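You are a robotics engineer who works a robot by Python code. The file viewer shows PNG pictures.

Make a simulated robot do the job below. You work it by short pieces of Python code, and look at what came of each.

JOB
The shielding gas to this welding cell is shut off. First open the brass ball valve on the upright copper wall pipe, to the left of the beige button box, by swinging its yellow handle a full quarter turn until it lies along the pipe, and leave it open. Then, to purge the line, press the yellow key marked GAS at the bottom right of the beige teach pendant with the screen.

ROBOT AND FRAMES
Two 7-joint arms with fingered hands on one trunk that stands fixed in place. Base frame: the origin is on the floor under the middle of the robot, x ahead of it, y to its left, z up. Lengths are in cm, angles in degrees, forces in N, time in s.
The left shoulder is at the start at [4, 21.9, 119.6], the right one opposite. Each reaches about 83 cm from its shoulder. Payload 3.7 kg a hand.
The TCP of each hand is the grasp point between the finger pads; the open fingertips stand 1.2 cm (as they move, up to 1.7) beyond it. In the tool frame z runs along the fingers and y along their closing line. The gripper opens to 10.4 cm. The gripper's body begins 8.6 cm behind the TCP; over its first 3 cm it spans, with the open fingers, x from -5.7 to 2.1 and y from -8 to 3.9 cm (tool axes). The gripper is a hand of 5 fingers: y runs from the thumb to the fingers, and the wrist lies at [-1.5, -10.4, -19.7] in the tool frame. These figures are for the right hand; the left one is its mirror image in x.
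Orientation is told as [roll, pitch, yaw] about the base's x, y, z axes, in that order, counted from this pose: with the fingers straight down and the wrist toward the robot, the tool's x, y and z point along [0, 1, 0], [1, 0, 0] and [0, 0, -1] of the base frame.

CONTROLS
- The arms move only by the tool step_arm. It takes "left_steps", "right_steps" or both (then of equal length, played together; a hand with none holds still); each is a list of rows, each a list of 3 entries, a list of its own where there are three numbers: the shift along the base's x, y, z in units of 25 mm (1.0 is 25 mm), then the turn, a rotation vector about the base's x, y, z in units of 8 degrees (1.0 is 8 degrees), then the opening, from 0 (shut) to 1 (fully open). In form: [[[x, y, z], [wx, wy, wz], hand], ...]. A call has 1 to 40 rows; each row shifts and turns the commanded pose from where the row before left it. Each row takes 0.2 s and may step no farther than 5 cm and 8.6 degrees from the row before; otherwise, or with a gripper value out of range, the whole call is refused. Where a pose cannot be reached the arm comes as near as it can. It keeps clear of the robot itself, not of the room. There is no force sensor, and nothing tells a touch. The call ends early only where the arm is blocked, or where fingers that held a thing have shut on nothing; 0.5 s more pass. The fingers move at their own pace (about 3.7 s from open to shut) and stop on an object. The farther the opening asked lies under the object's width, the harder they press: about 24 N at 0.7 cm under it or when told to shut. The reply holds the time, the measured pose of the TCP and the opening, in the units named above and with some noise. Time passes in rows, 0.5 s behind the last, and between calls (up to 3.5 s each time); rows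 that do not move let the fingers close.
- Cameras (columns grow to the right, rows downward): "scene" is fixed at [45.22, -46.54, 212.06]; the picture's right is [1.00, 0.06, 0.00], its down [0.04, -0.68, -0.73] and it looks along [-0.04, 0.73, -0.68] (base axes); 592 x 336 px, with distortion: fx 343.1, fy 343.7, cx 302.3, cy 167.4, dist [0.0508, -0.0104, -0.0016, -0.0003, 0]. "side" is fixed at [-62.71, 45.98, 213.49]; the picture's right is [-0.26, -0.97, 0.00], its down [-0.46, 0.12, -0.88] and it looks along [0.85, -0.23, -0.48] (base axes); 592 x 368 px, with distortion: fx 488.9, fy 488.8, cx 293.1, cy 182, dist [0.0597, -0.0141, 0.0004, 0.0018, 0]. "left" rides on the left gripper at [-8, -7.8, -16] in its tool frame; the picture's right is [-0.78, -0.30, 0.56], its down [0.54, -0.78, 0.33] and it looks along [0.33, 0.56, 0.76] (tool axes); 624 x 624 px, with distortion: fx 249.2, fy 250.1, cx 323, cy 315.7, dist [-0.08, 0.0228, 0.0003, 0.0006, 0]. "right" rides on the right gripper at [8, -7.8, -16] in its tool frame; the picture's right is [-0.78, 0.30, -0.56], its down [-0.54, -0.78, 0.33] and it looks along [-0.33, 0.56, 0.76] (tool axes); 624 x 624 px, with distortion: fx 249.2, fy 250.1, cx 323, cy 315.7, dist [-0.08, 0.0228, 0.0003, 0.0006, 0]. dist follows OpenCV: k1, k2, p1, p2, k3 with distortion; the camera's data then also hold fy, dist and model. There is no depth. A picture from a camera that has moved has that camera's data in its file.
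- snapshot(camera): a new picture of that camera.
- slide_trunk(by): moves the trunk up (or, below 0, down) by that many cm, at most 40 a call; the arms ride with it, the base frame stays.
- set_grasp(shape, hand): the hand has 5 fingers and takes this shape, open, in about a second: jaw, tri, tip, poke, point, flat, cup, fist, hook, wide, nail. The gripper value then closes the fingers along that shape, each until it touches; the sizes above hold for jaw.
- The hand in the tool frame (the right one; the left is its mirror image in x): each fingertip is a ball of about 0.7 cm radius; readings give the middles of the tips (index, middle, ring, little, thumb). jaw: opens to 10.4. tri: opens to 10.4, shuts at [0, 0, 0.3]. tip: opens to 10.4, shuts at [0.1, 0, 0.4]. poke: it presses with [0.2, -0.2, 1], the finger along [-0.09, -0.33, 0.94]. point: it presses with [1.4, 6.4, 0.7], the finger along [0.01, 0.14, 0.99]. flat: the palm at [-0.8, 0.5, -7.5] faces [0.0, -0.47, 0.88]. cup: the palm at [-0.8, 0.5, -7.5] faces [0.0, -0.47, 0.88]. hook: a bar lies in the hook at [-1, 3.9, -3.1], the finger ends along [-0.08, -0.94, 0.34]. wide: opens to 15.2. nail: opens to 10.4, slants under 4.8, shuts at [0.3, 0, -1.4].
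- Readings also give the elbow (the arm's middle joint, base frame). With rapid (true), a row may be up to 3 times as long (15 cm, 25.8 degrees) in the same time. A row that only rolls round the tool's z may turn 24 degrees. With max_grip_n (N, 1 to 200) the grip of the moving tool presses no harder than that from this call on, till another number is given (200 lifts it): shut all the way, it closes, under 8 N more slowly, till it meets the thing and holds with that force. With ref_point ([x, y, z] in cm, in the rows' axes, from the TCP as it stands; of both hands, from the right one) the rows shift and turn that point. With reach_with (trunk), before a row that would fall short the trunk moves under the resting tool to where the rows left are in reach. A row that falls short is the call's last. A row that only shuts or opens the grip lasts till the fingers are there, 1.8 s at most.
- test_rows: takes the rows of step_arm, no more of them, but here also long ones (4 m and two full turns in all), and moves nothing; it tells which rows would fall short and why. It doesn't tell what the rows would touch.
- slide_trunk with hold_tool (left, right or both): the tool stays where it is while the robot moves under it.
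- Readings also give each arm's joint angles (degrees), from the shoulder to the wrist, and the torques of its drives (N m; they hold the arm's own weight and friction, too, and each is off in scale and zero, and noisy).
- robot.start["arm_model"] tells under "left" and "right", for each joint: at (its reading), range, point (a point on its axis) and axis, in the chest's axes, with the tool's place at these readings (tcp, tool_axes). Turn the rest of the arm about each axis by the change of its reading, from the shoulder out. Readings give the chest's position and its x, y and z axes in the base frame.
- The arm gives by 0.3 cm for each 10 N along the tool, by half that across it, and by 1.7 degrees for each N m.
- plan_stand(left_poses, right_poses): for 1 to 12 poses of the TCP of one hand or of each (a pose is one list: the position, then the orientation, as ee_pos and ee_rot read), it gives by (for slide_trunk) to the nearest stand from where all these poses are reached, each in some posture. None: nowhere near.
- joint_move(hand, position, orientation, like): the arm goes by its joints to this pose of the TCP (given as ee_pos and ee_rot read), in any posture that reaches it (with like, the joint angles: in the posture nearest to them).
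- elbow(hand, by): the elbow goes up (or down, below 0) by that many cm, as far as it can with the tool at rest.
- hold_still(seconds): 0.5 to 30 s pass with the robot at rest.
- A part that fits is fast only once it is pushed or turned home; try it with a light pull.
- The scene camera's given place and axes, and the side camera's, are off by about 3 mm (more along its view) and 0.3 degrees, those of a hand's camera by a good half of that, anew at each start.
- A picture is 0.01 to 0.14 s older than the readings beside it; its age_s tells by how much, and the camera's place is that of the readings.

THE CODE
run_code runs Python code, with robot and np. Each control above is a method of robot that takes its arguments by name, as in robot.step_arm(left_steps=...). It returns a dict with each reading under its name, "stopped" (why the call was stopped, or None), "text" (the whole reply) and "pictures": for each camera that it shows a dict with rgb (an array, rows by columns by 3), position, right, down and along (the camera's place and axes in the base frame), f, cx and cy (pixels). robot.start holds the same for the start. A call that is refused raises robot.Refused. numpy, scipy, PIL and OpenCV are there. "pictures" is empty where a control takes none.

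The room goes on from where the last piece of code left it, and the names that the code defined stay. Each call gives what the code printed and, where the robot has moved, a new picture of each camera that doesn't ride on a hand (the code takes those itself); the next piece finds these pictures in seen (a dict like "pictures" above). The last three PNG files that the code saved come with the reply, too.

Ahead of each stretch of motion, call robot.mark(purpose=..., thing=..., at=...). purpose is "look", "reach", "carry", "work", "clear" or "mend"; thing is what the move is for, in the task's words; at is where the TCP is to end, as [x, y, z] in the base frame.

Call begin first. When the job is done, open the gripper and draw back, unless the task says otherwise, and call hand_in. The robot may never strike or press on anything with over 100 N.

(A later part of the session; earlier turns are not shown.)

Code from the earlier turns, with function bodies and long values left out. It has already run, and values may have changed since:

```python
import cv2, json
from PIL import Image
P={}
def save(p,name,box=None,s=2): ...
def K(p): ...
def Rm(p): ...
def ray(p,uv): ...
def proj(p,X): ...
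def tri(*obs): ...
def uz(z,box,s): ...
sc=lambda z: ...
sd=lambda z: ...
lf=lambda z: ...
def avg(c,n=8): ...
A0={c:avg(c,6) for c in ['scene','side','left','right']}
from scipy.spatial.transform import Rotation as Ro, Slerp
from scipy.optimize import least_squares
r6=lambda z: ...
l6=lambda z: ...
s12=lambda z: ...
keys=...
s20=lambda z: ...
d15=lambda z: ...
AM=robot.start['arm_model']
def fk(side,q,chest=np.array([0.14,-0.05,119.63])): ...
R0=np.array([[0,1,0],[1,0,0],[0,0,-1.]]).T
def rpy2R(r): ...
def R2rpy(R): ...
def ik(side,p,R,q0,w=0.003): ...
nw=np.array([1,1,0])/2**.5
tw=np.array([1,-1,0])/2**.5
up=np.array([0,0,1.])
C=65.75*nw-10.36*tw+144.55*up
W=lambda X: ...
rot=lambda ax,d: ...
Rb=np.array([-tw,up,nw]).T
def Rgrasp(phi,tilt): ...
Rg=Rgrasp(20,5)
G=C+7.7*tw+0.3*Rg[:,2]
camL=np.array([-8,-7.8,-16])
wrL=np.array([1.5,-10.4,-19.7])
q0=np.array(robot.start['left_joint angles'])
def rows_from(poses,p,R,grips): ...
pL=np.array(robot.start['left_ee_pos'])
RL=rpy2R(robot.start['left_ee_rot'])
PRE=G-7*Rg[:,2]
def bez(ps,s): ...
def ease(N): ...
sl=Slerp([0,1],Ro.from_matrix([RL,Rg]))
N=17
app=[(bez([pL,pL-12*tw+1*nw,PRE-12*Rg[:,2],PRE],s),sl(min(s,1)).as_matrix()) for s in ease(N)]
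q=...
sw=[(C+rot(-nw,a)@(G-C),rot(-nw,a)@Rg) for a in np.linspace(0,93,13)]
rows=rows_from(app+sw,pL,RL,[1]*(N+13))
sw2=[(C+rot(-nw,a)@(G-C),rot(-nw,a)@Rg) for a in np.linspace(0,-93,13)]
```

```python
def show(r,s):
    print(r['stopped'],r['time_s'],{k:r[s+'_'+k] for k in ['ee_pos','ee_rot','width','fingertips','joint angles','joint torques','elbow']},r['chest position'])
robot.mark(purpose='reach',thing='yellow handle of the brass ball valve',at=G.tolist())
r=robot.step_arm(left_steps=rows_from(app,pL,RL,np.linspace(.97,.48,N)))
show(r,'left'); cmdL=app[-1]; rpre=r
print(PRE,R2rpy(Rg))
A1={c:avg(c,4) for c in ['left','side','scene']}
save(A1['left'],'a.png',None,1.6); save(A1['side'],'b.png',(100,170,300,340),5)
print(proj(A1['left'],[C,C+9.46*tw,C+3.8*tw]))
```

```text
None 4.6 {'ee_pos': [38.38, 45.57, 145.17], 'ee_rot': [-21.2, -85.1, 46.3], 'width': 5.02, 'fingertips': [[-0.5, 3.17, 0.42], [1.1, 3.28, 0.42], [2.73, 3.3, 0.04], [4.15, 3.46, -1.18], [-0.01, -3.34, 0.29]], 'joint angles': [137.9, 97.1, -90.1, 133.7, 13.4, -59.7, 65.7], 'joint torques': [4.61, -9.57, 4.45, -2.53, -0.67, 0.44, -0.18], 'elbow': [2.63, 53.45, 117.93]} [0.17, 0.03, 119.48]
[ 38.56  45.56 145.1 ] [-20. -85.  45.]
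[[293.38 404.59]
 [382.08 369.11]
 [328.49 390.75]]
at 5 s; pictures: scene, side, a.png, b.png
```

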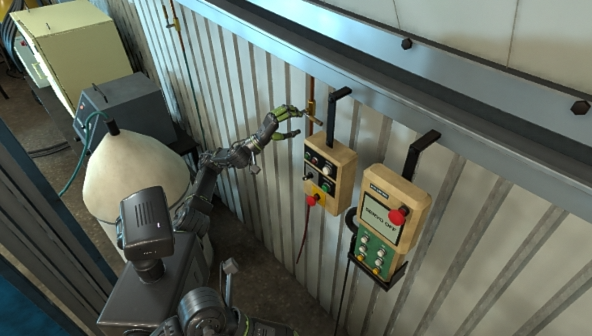

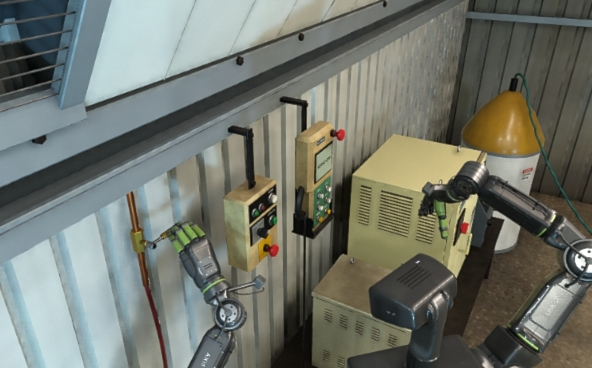

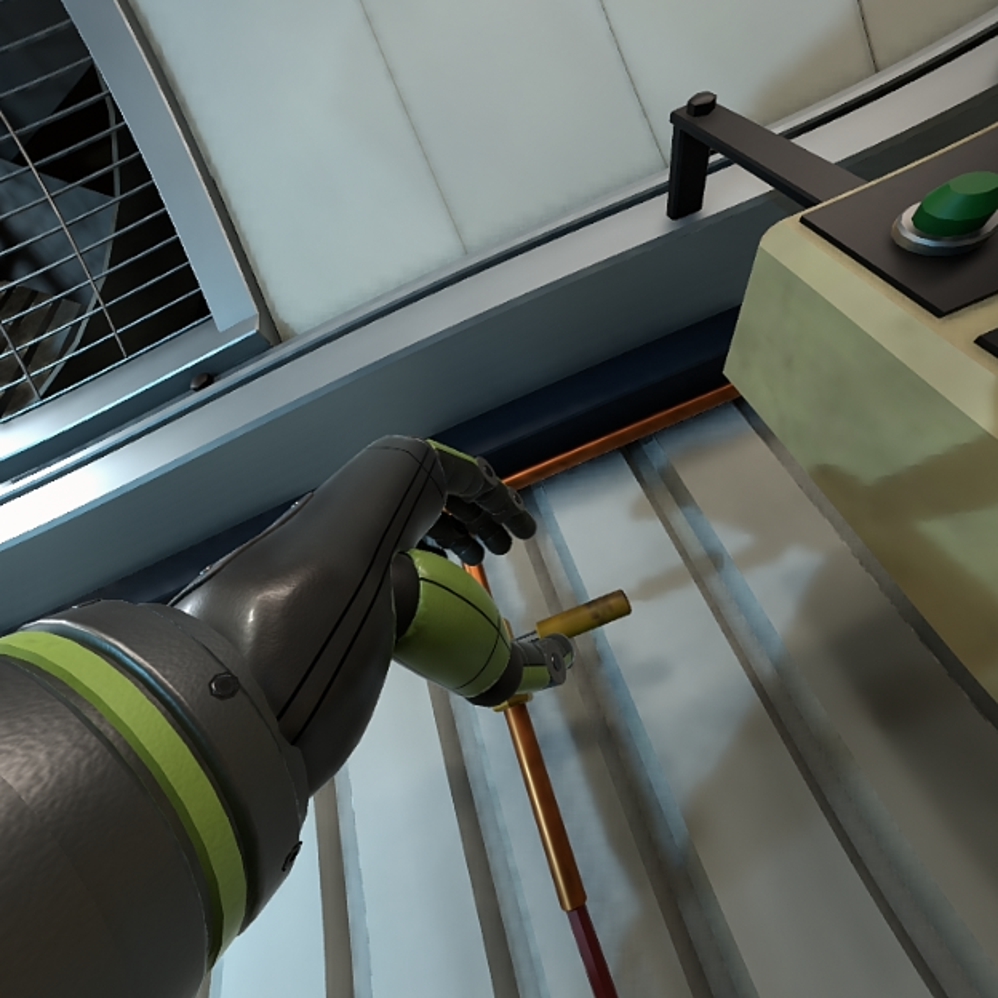

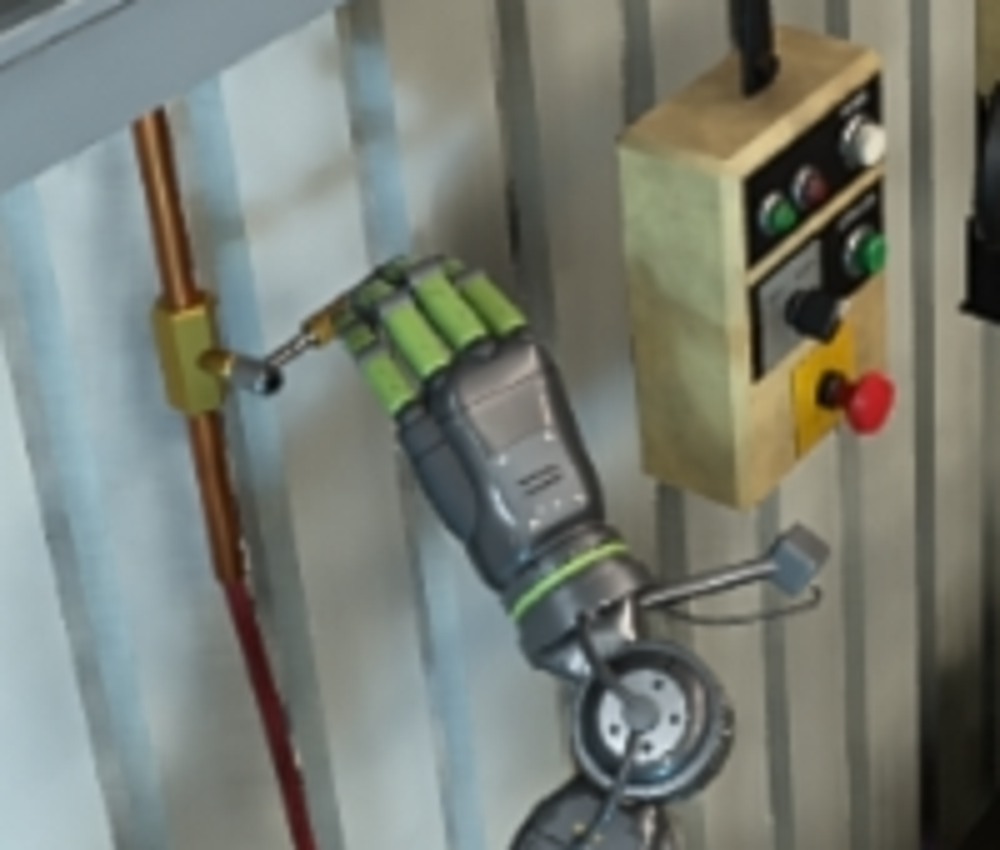

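```python
print({k:v for k,v in A1['left'].items() if k!='rgb'})
def ov(p,name,box,s,pts):
    im=Image.fromarray(np.clip(np.asarray(p['rgb']),0,255).astype(np.uint8)).crop(box); im=np.array(im.resize((im.width*s,im.height*s),Image.BICUBIC))
    for u in proj(p,pts):
        cv2.drawMarker(im,(int(round((u[0]-box[0]+.5)*s-.5)),int(round((u[1]-box[1]+.5)*s-.5))),(255,0,255),cv2.MARKER_CROSS,12,1)
    Image.fromarray(im).save(name)
def tips(r,s): return np.array(r[s+'_ee_pos'])+np.array(r[s+'_fingertips'])@rpy2R(r[s+'_ee_rot']).T
pts=np.vstack([tips(r,'left'),[C,C+9.46*tw,C+3.8*tw],[C+4.32*nw+h*up for h in (-12,-8,-3,3,8)]])
ov(A1['left'],'a.png',(260,290,410,460),6,pts)
ov(A1['scene'],'b.png',(255,85,335,150),13,pts)
ov(A1['side'],'c.png',(120,200,215,300),10,pts)
```

```text
{'position': array([ 27.09,  31.12, 138.98]), 'right': array([ 0.81, -0.49, -0.31]), 'down': array([ 0.03,  0.58, -0.82]), 'along': array([0.58, 0.66, 0.48]), 'f': 249.2, 'cx': 323.0, 'cy': 315.7, 'fy': 250.1, 'dist': array([-0.08,  0.02,  0.  ,  0.  ,  0.  ]), 'model': 'radial', 'age_s': 0.037}
at 5 s; pictures: a.png, b.png, c.png
```

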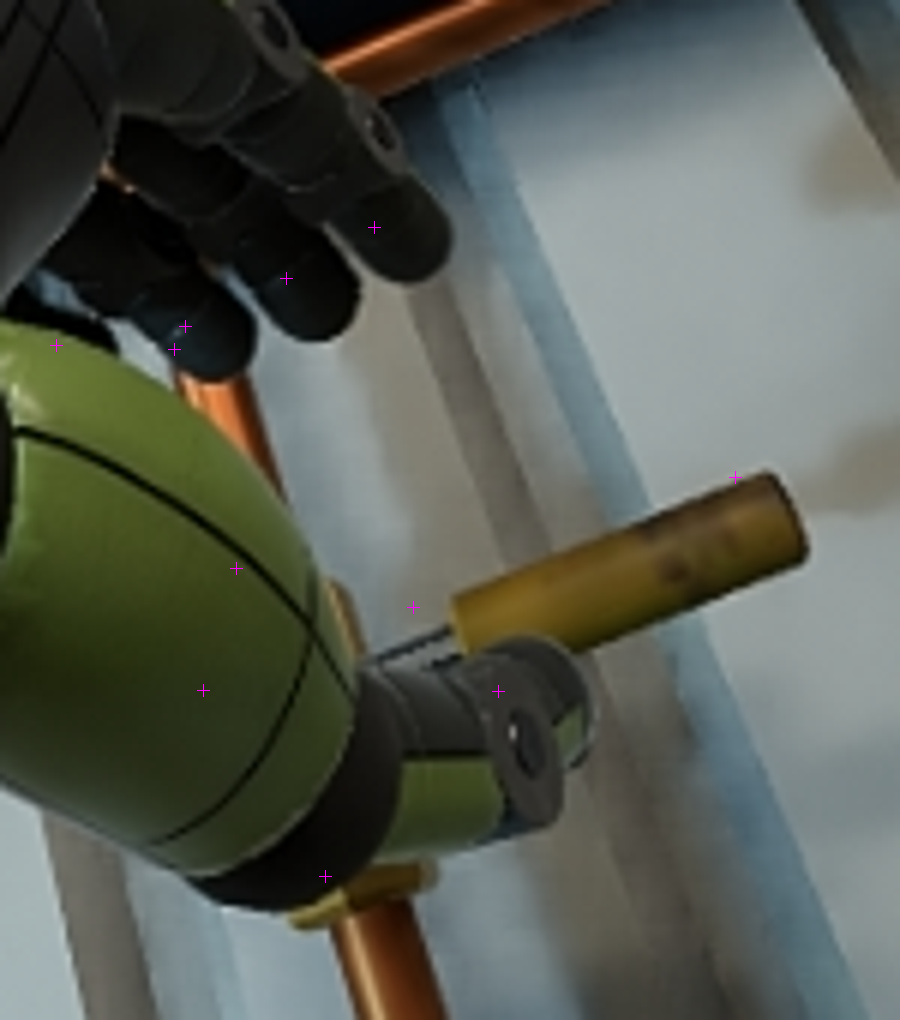

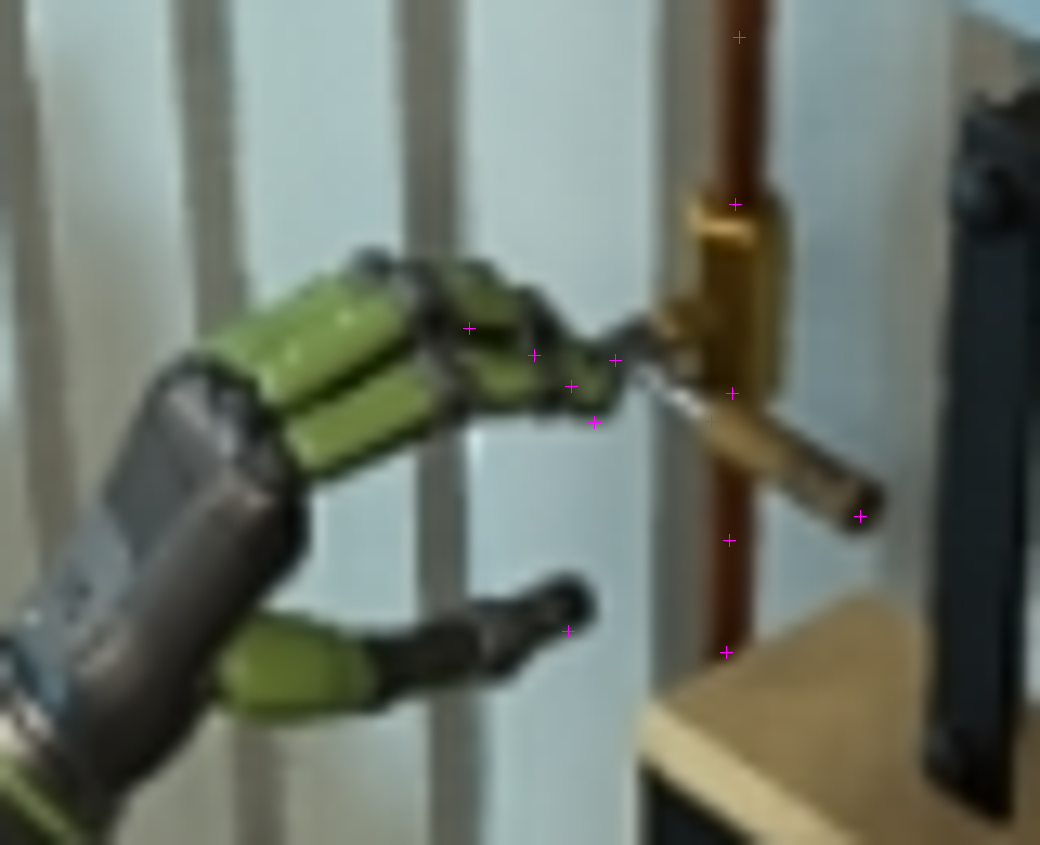

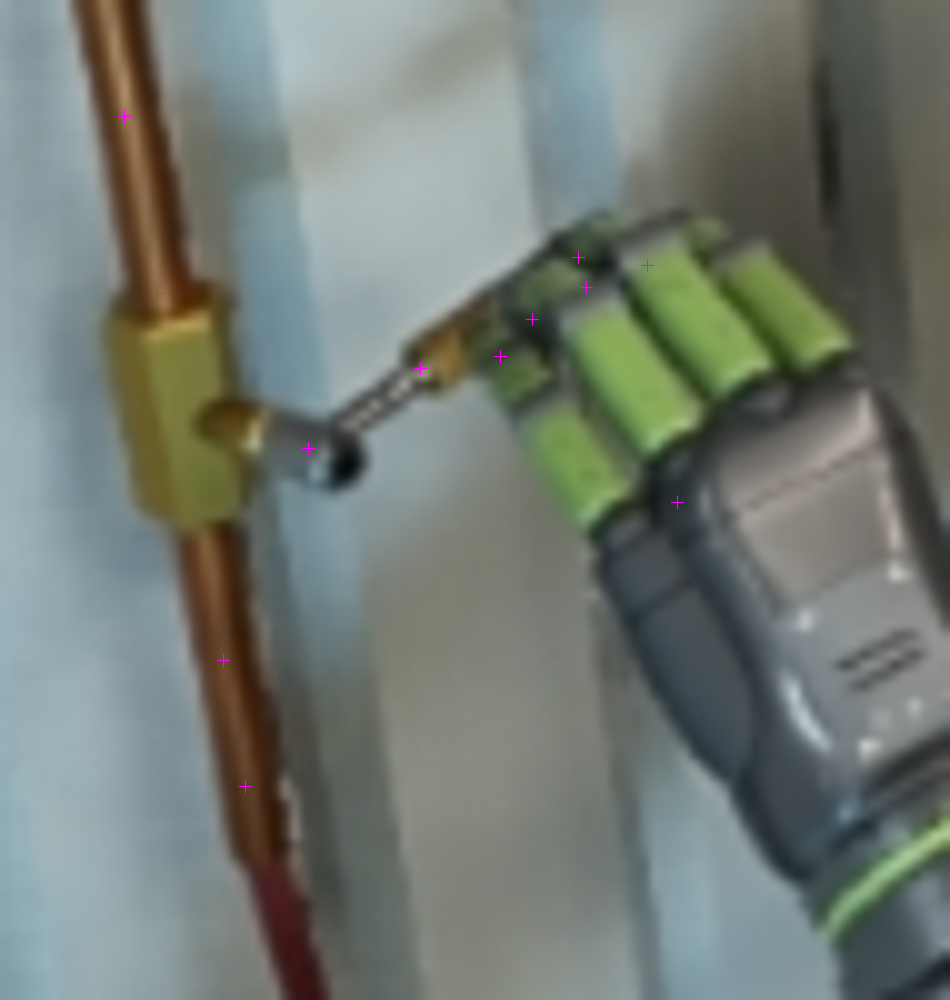

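```python
for d in (P,A0,A1):
    for c in d: d[c]['name']=c
L1=lambda z:(A1['left'],uz(z,(260,290),6)); S1=lambda z:(A1['scene'],uz(z,(255,85),13)); D1=lambda z:(A1['side'],uz(z,(120,200),10)); L1f=lambda z:(A1['left'],uz(z,(0,0),1.6)); D5=lambda z:(A1['side'],uz(z,(100,170),5))
rs=[robot.snapshot(camera='left') for _ in range(5)]
tp=np.mean([tips(x,'left') for x in rs if 'left_ee_pos' in x]+[tips(r,'left')],0); print(tp)
known=[(tp[0],L1((409,238))),(tp[1],L1((317,297))),(tp[2],L1((214,338))),(tp[0],S1((592,391))),(tp[4],S1((569,601)))]
free=dict(keys); free.pop('j2p'); free.pop('lipR'); free.pop('lipL')
free.update(sl0=[s20((395,645)),d15((635,480)),L1((462,640))],sl1=[s20((628,782)),d15((870,310)),L1((789,515))],
 hubtip=[s20((212,568)),d15((510,622))],top=[s20((437,315)),d15((245,385))],
 panelTL=[sc((224,425)),sd((596,463)),L1f((801,219))],green=[sc((234,481)),sd((627,493)),L1f((976,183))],
 pipeend=[D1((262,858)),L1f((574,906))],home=[sc((329,553)),sd((696,434))],estop=[sc((678,787)),sd((966,178))],
 scr_tl=[sc((527,657)),lf((361,119)),sd((862,262))],scr_bl=[sc((499,792)),lf((486,269))],scr_br=[sc((686,932)),lf((542,147))])
cams=['scene','side','left','right']
def corr(p,x):
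    i=cams.index(p['name']); d=x[6*i:6*i+6]; R=Rm(p); q=dict(p)
    q['position']=p['position']+R.T@d[:3]; R2=Ro.from_rotvec(np.radians(d[3:])).as_matrix()@R
    q['right'],q['down'],q['along']=R2; return q
def BA(free,known):
    names=list(free); X0=np.array([tri(*free[n])[0] for n in names])
    sig=np.array([.3,.3,.5,.3,.3,.3]*2+[.18,.18,.3,.18,.18,.18]*2)
    def f(x):
        res=[x[:24]/sig]
        for i,n in enumerate(names):
            for p,uv in free[n]: res.append((proj(corr(p,x),x[24+3*i:27+3*i])[0]-uv)/(0.5 if p['name'] in cams[:2] else 0.9))
        for X,(p,uv) in known: res.append((proj(corr(p,x),X)[0]-uv)/(0.6 if p['name'] in cams[:2] else 1.5))
        return np.concatenate(res)
    s=least_squares(f,np.r_[np.zeros(24),X0.ravel()]); print('rms',np.sqrt(np.mean(s.fun**2)),'\n',s.x[:24].reshape(4,6))
    return s.x[:24],{n:s.x[24+3*i:27+3*i] for i,n in enumerate(names)}
xc,X=BA(free,known)
for n in X: print(n,X[n],W(X[n]))
```

```text
[[ 39.16  45.49 148.31]
 [ 38.49  46.94 148.37]
 [ 37.45  48.26 148.37]
 [ 35.75  49.04 148.58]
 [ 38.45  45.48 141.82]]
rms 0.5673323917657425 
 [[-0.06 -0.15  0.36  0.32 -0.08 -0.  ]
 [-0.01  0.09 -0.02 -0.01 -0.03  0.12]
 [-0.3  -0.18  0.16  0.01  0.14 -0.14]
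 [-0.07  0.01  0.02 -0.    0.03  0.04]]
gas [ 61.03   0.85 131.96] [ 52.91 -22.   -12.59]
wire [ 57.36   4.52 131.95] [ 47.72 -22.   -12.6 ]
j3p [ 61.08   0.87 136.03] [ 52.93 -21.94  -8.52]
j3m [ 57.38   4.55 136.04] [ 47.71 -21.96  -8.51]
j2m [ 61.08   0.87 140.16] [ 52.94 -21.95  -4.39]
gBR [ 63.94  -0.18 129.96] [ 55.7  -20.67 -14.59]
gBL [ 56.28   7.38 129.88] [ 44.94 -20.74 -14.67]
sl0 [ 42.08  50.98 144.13] [ 4.07  0.06 -0.42]
sl1 [ 46.16  47.06 144.09] [ 9.72  0.17 -0.46]
hubtip [ 38.74  53.06 144.06] [ 0.23 -0.84 -0.49]
top [ 42.41  56.75 146.87] [0.22 4.37 2.32]
panelTL [ 41.44  29.42 149.98] [ 18.86 -15.64   5.43]
green [ 42.15  27.06 147.12] [ 21.03 -16.81   2.57]
pipeend [ 42.33  56.68 130.06] [  0.21   4.26 -14.49]
home [ 47.62  21.42 147.49] [ 28.89 -16.93   2.94]
estop [ 61.16  -2.13 157.9 ] [ 55.11 -24.01  13.35]
scr_tl [ 56.24   7.45 154.84] [ 44.86 -20.72  10.29]
scr_bl [ 56.16   7.37 145.31] [ 44.86 -20.83   0.76]
scr_br [ 64.03  -0.3  145.22] [ 55.84 -20.69   0.67]
at 5 s; pictures: none, as the robot has not moved
```

```python
C=C+0.22*tw+0.1*nw-0.46*up
G=C+7.7*tw+0.25*Rg[:,2]
poses=[(cmdL[0]+(G-cmdL[0])*s,Rg) for s in (.17,.45,.73,.92,1,1,1,1)]
robot.mark(purpose='reach',thing='yellow handle of the brass ball valve',at=G.tolist())
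r=robot.step_arm(left_steps=rows_from(poses,*cmdL,[.45,.42,.38,.34,.3,0,0,0])); cmdL=poses[-1]
show(r,'left'); print(G,C); rgr=r
A2={c:avg(c,3) for c in ['left','side','scene']}
for c in A2: A2[c]['name']=c
pts=np.vstack([tips(r,'left'),[C,C+9.5*tw,C+3.85*tw]]); print([W(x) for x in pts])
ov(corr(A2['left'],xc),'a.png',(260,290,430,460),6,pts)
ov(corr(A2['side'],xc),'c.png',(120,200,215,300),10,pts)
```

```text
None 8.0 {'ee_pos': [44.71, 48.29, 144.28], 'ee_rot': [-20.6, -85.2, 45.5], 'width': 0.42, 'fingertips': [[-0.61, 0.72, 0.56], [1.01, 0.45, 0.28], [2.76, 0.28, 0.06], [4.4, 0.26, -1.21], [0.01, -1.6, 0.2]], 'joint angles': [131.6, 92.4, -94.8, 122.5, 1.7, -52.0, 75.5], 'joint torques': [4.82, -8.51, 4.39, -1.24, -0.46, 0.62, -0.09], 'elbow': [4.64, 53.99, 119.83]} [0.19, 0.08, 119.48]
[ 45.06  48.39 144.07] [ 39.39  53.73 144.09]
[array([8.37, 0.29, 0.88]), array([6.76, 0.56, 0.59]), array([5.04, 0.94, 0.38]), array([3.06, 0.31, 0.41]), array([ 7.67, -0.03, -1.42]), array([0., 0., 0.]), array([ 9.5, -0. ,  0. ]), array([ 3.85, -0.  ,  0.  ])]
at 8 s; pictures: scene, side, a.png, c.png
```

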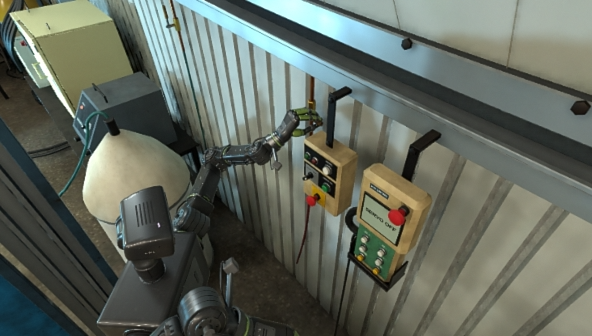

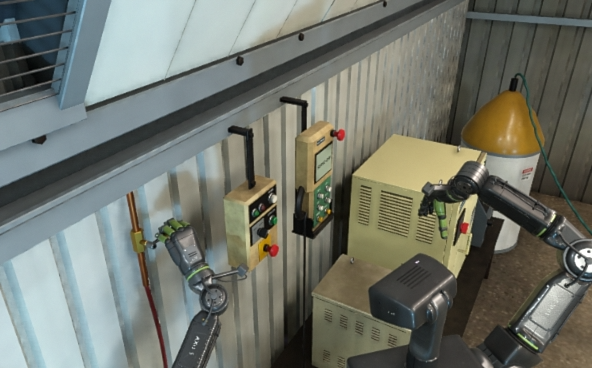

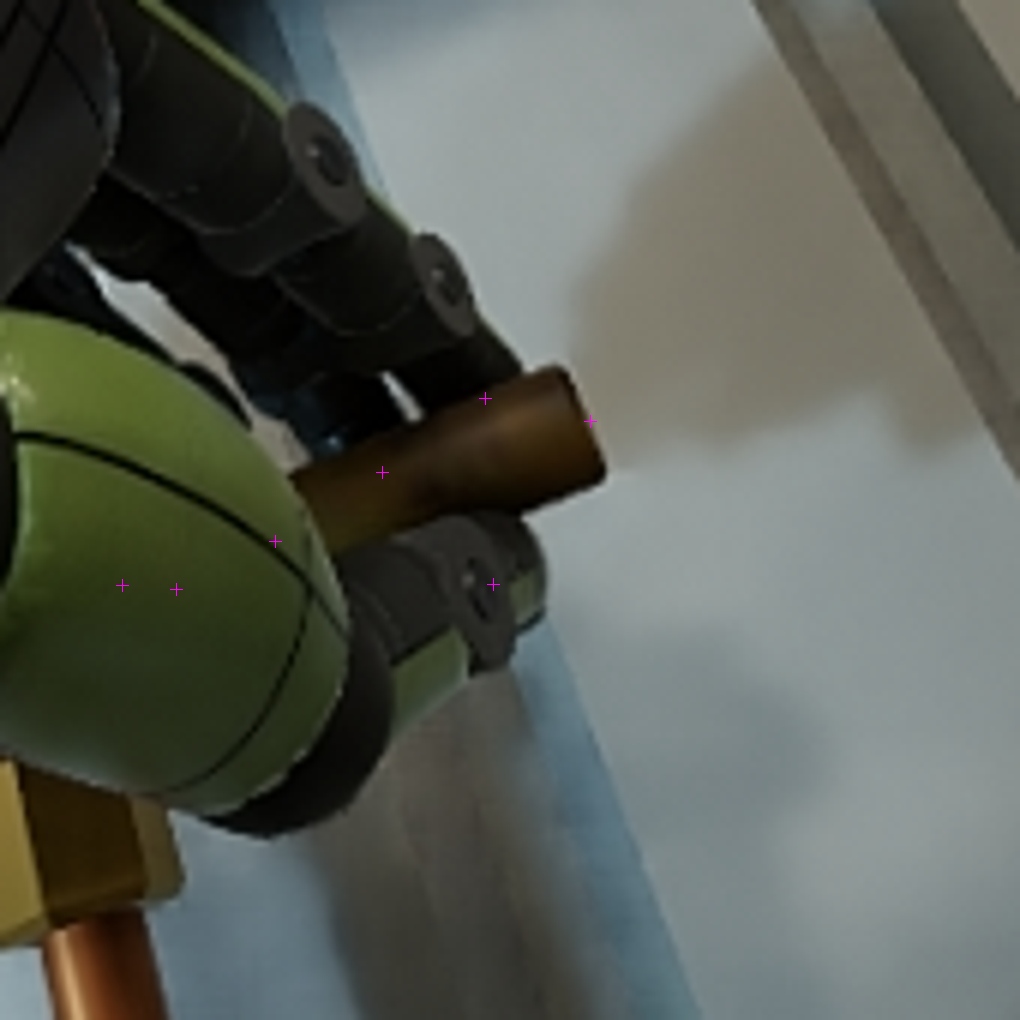

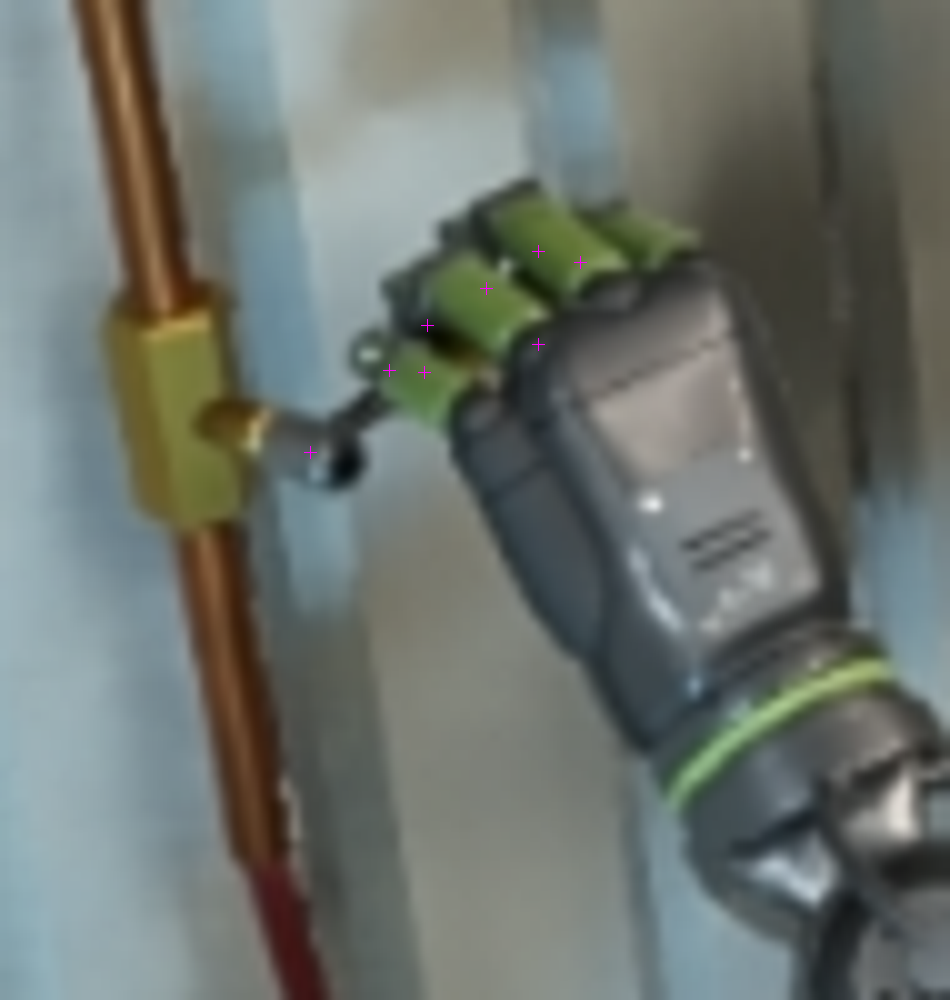

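```python
def arc(a): S=rot(-nw,a); return (C+S@(G-C),S@Rg)
robot.mark(purpose='work',thing='yellow handle of the brass ball valve',at=arc(90)[0].tolist())
poses=[arc(a) for a in (2,4.5,7)]
r=robot.step_arm(left_steps=rows_from(poses,*cmdL,[0]*3)); cmdL=poses[-1]
def look(a):
    global A2
    show(r,'left'); print('cmd',W(cmdL[0]),'is',W(np.array(r['left_ee_pos'])),'rot err',np.degrees(Ro.from_matrix(rpy2R(r['left_ee_rot'])@cmdL[1].T).as_rotvec()))
    A2={c:avg(c,3) for c in ['left','side','scene']}
    for c in A2: A2[c]['name']=c
    h=rot(-nw,a)@tw
    pts=np.vstack([[C,C+9.5*h,C+3.85*h,C+9.5*tw]])
    ov(corr(A2['left'],xc),'a.png',(230,260,460,490),4,pts)
    ov(corr(A2['side'],xc),'c.png',(110,190,215,300),9,pts)
look(7)
```

```text
None 9.0 {'ee_pos': [44.82, 48.55, 145.06], 'ee_rot': [-72.5, -81.5, 96.9], 'width': 0.43, 'fingertips': [[-0.8, 0.66, 0.29], [1.01, 0.45, 0.28], [2.76, 0.28, 0.06], [4.4, 0.26, -1.21], [-0.03, -1.68, 0.21]], 'joint angles': [130.8, 90.9, -95.1, 122.5, -2.6, -56.2, 84.1], 'joint torques': [5.87, -9.52, 5.55, -1.15, -0.83, 0.82, 0.09], 'elbow': [5.44, 53.81, 120.67]} [0.09, 0.15, 119.48]
cmd [7.73 0.23 0.93] is [7.5  0.17 0.97] rot err [ 0.05  0.33 -0.32]
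at 9 s; pictures: scene, side, a.png, c.png
```

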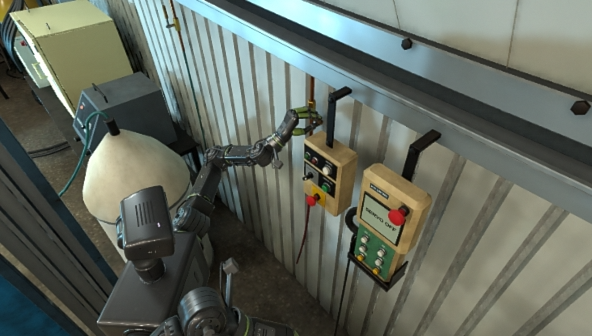

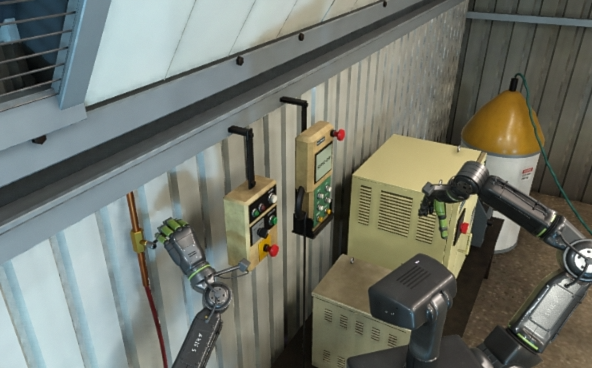

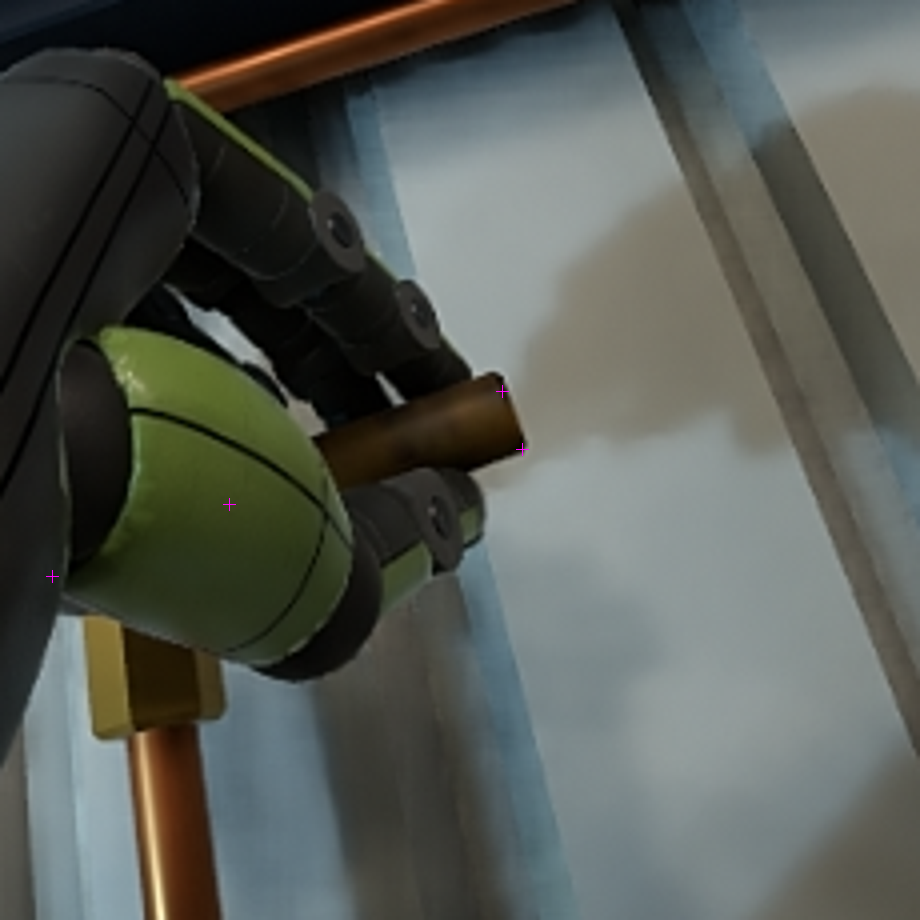

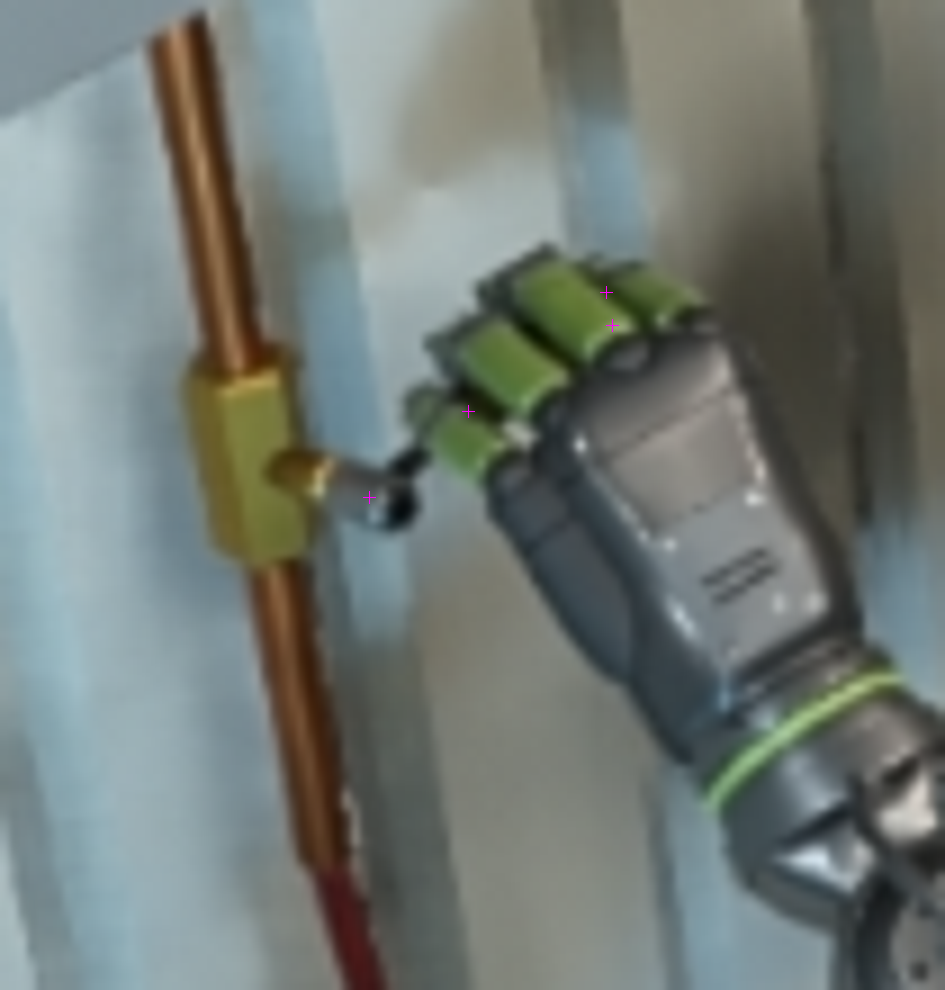

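```python
poses=[arc(7+85*s) for s in ease(16)]
rows=rows_from(poses,*cmdL,[0]*16)
t=robot.test_rows(left_steps=rows)['text']; print(t)
if t.startswith('every row'):
    robot.mark(purpose='work',thing='yellow handle of the brass ball valve',at=poses[-1][0].tolist())
    r=robot.step_arm(left_steps=rows); cmdL=poses[-1]
    look(90)
```

```text
every row is in reach
left fingertips at the last pose, as now bent (base frame): [[38.9, 54.6, 152.9], [39.4, 54.8, 151.2], [39.8, 54.8, 149.6], [39.4, 54.4, 147.6], [40.5, 52.8, 152.2]]
None 12.6 {'ee_pos': [39.89, 54.16, 151.75], 'ee_rot': [-109.8, 1.3, 130.0], 'width': 0.3, 'fingertips': [[-0.58, 0.49, 0.39], [0.93, 0.14, 0.29], [2.67, -0.05, -0.09], [4.4, 0.26, -1.21], [-0.01, -1.5, 0.22]], 'joint angles': [128.9, 68.7, -87.4, 107.1, -5.5, -110.2, 150.8], 'joint torques': [12.56, -8.57, 7.36, -1.62, -2.4, 0.96, 0.15], 'elbow': [14.36, 50.45, 128.26]} [0.45, 0.15, 119.4]
cmd [-0.25  0.23  7.78] is [0.05 0.65 7.66] rot err [ 0.29  0.73 -0.01]
at 13 s; pictures: scene, side, a.png, c.png
```

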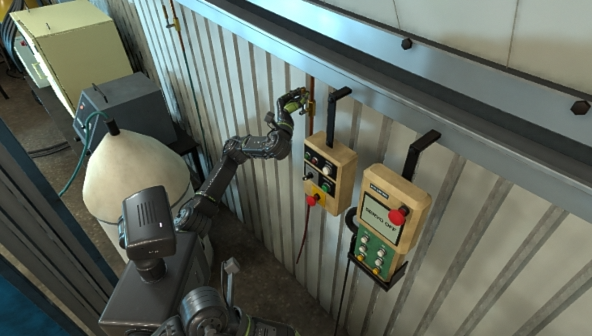

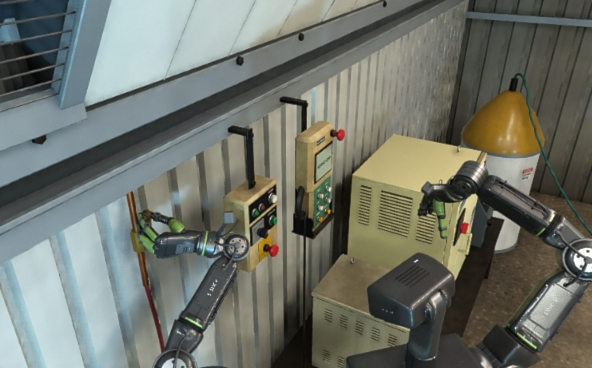

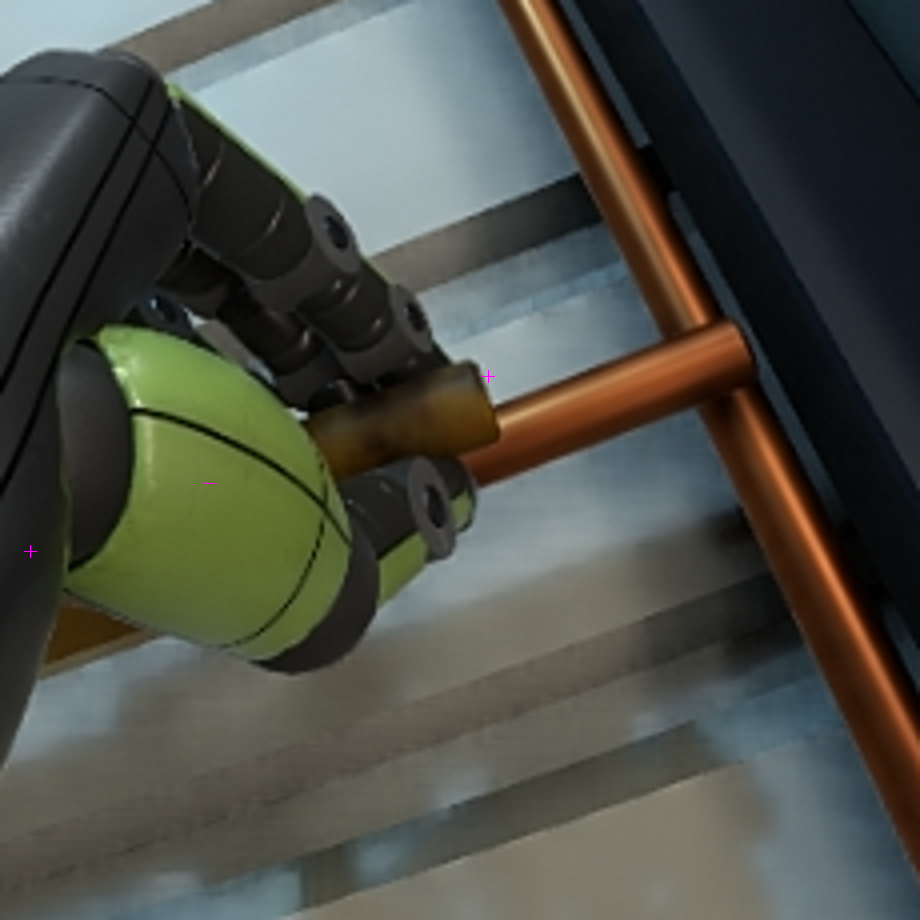

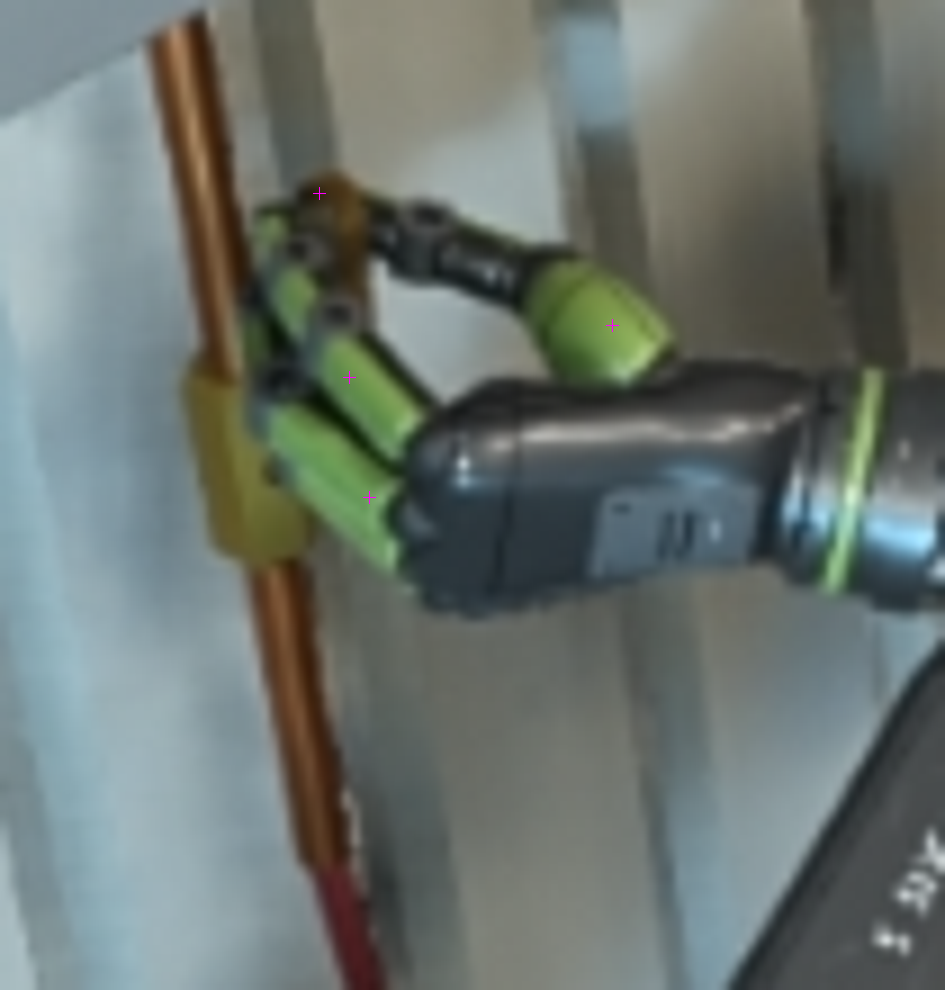

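```python
E,e=tri((corr(A2['left'],xc),uz((483,400),(230,260),4)),(corr(A2['side'],xc),uz((333,198),(110,190),9))); print(W(E),e)
poses=[(arc(a)[0],arc(b)[1]) for a,b in ((94,93),(95.7,93.7),(97,94))]
robot.mark(purpose='work',thing='yellow handle of the brass ball valve',at=poses[-1][0].tolist())
r=robot.step_arm(left_steps=rows_from(poses,*cmdL,[0]*3)); cmdL=poses[-1]
look(90)
```

```text
[ 0.38 -0.05  9.22] [0.05, 0.05]
None 13.5 {'ee_pos': [39.62, 54.3, 151.95], 'ee_rot': [-109.8, 3.2, 129.7], 'width': 0.34, 'fingertips': [[-0.5, 0.4, 0.4], [0.93, 0.14, 0.29], [2.67, -0.05, -0.09], [4.4, 0.26, -1.21], [0.12, -1.41, 0.21]], 'joint angles': [128.8, 68.8, -86.4, 106.9, -4.6, -110.7, 151.8], 'joint torques': [12.9, -5.68, 8.43, -2.57, -2.93, -0.08, 0.28], 'elbow': [14.36, 50.45, 128.26]} [0.55, 0.13, 119.54]
cmd [-0.93  0.23  7.73] is [-0.24  0.56  7.86] rot err [ 0.25  0.92 -0.32]
at 14 s; pictures: scene, side, a.png, c.png
```

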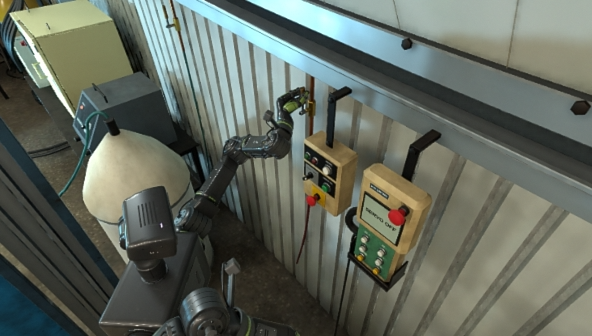

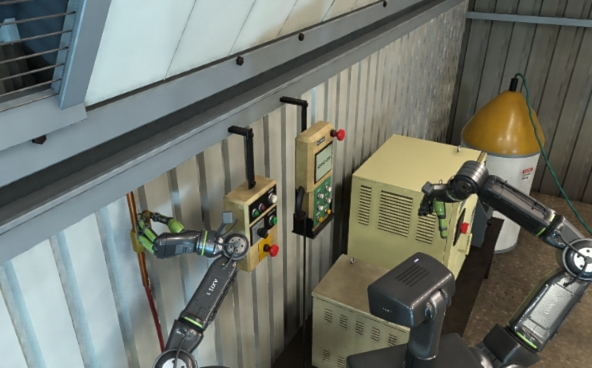

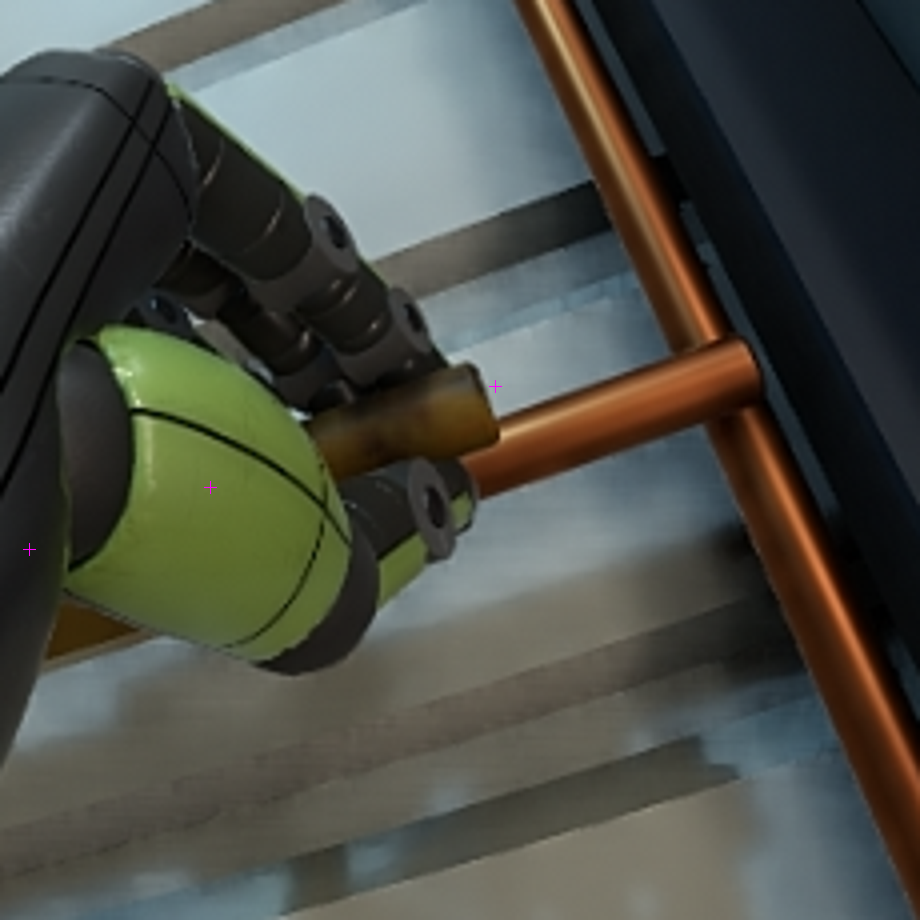

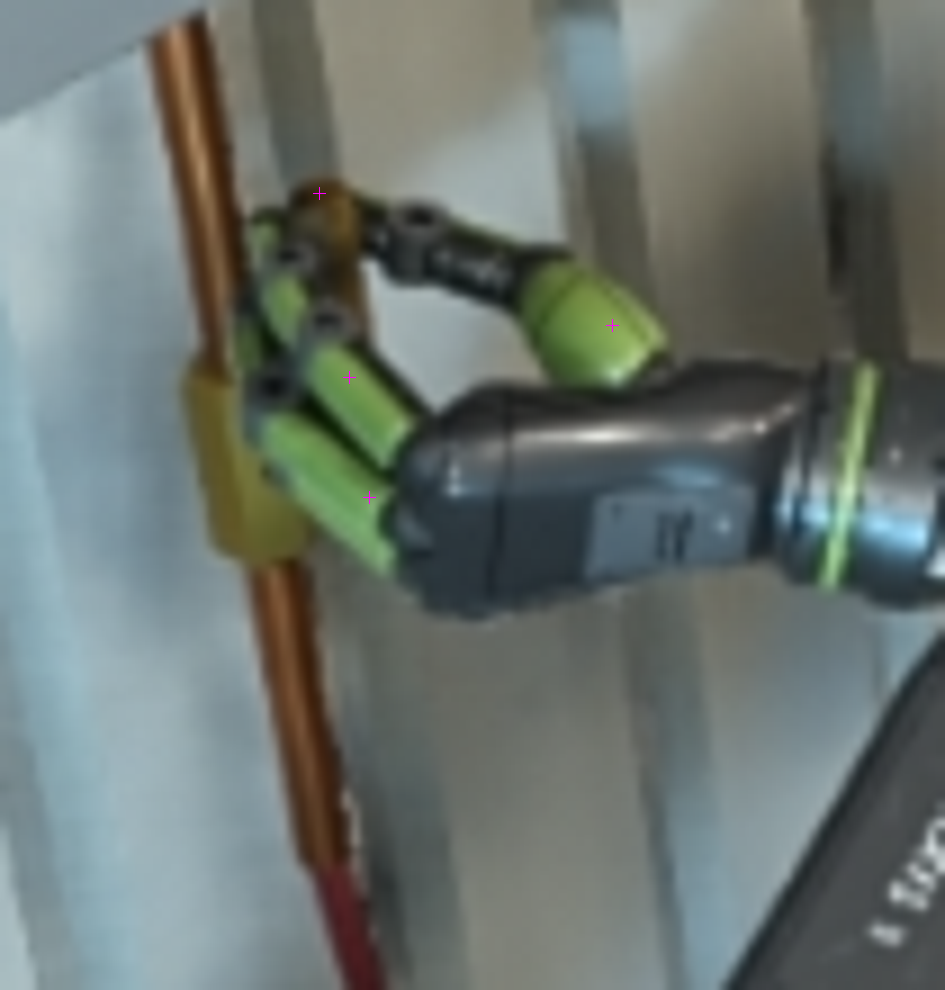

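```python
E,e=tri((corr(A2['left'],xc),uz((484,402),(230,260),4)),(corr(A2['side'],xc),uz((325,205),(110,190),9))); print(W(E),e)
p0,Rr=cmdL; z=Rr[:,2]
poses=[cmdL]*2+[(p0-z*10*s,rot(up,-15*s*s)@Rr) for s in ease(7)]
rows=rows_from(poses,*cmdL,[.42,.42,.47,.53,.59,.65,.71,.77,.83])
t=robot.test_rows(left_steps=rows)['text']; print(t)
if t.startswith('every row') and abs(W(E)[0])<0.3:
    robot.mark(purpose='clear',thing='yellow handle of the brass ball valve',at=poses[-1][0].tolist())
    r=robot.step_arm(left_steps=rows); cmdL=poses[-1]
    look(90)
    pts=np.vstack([[C,C+9.5*up,C+3.85*up],[C+4.22*nw+h*up for h in (-8,-3,3,8,12)]])
    ov(corr(A2['left'],xc),'a.png',(200,200,460,460),4,pts)
    ov(corr(A2['scene'],xc),'b.png',(275,70,335,140),14,pts)
```

```text
[0.16 0.01 9.15] [0.08, 0.08]
every row is in reach
left fingertips at the last pose, as now bent (base frame): [[31.7, 48.8, 149.2], [32.3, 48.7, 147.7], [32.6, 48.5, 146.0], [32.1, 48.4, 144.1], [32.5, 47.1, 148.7]]
None 17.4 {'ee_pos': [31.74, 48.09, 148.62], 'ee_rot': [-110.1, 3.8, 115.4], 'width': 8.67, 'fingertips': [[-0.58, 5.01, 0.46], [1.11, 5.05, 0.34], [2.85, 5.06, 0.01], [4.29, 5.03, -1.63], [0.14, -5.17, 0.29]], 'joint angles': [77.8, 56.0, -10.3, 132.8, -16.2, -115.3, 116.2], 'joint torques': [8.8, 1.86, 1.43, -2.68, -0.09, 1.36, -0.27], 'elbow': [21.96, 47.82, 117.84]} [0.16, 0.11, 119.6]
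cmd [-1.51 -9.13  4.26] is [-1.42 -9.4   4.53] rot err [0.06 0.3  0.4 ]
at 17 s; pictures: scene, side, c.png, a.png, b.png
```

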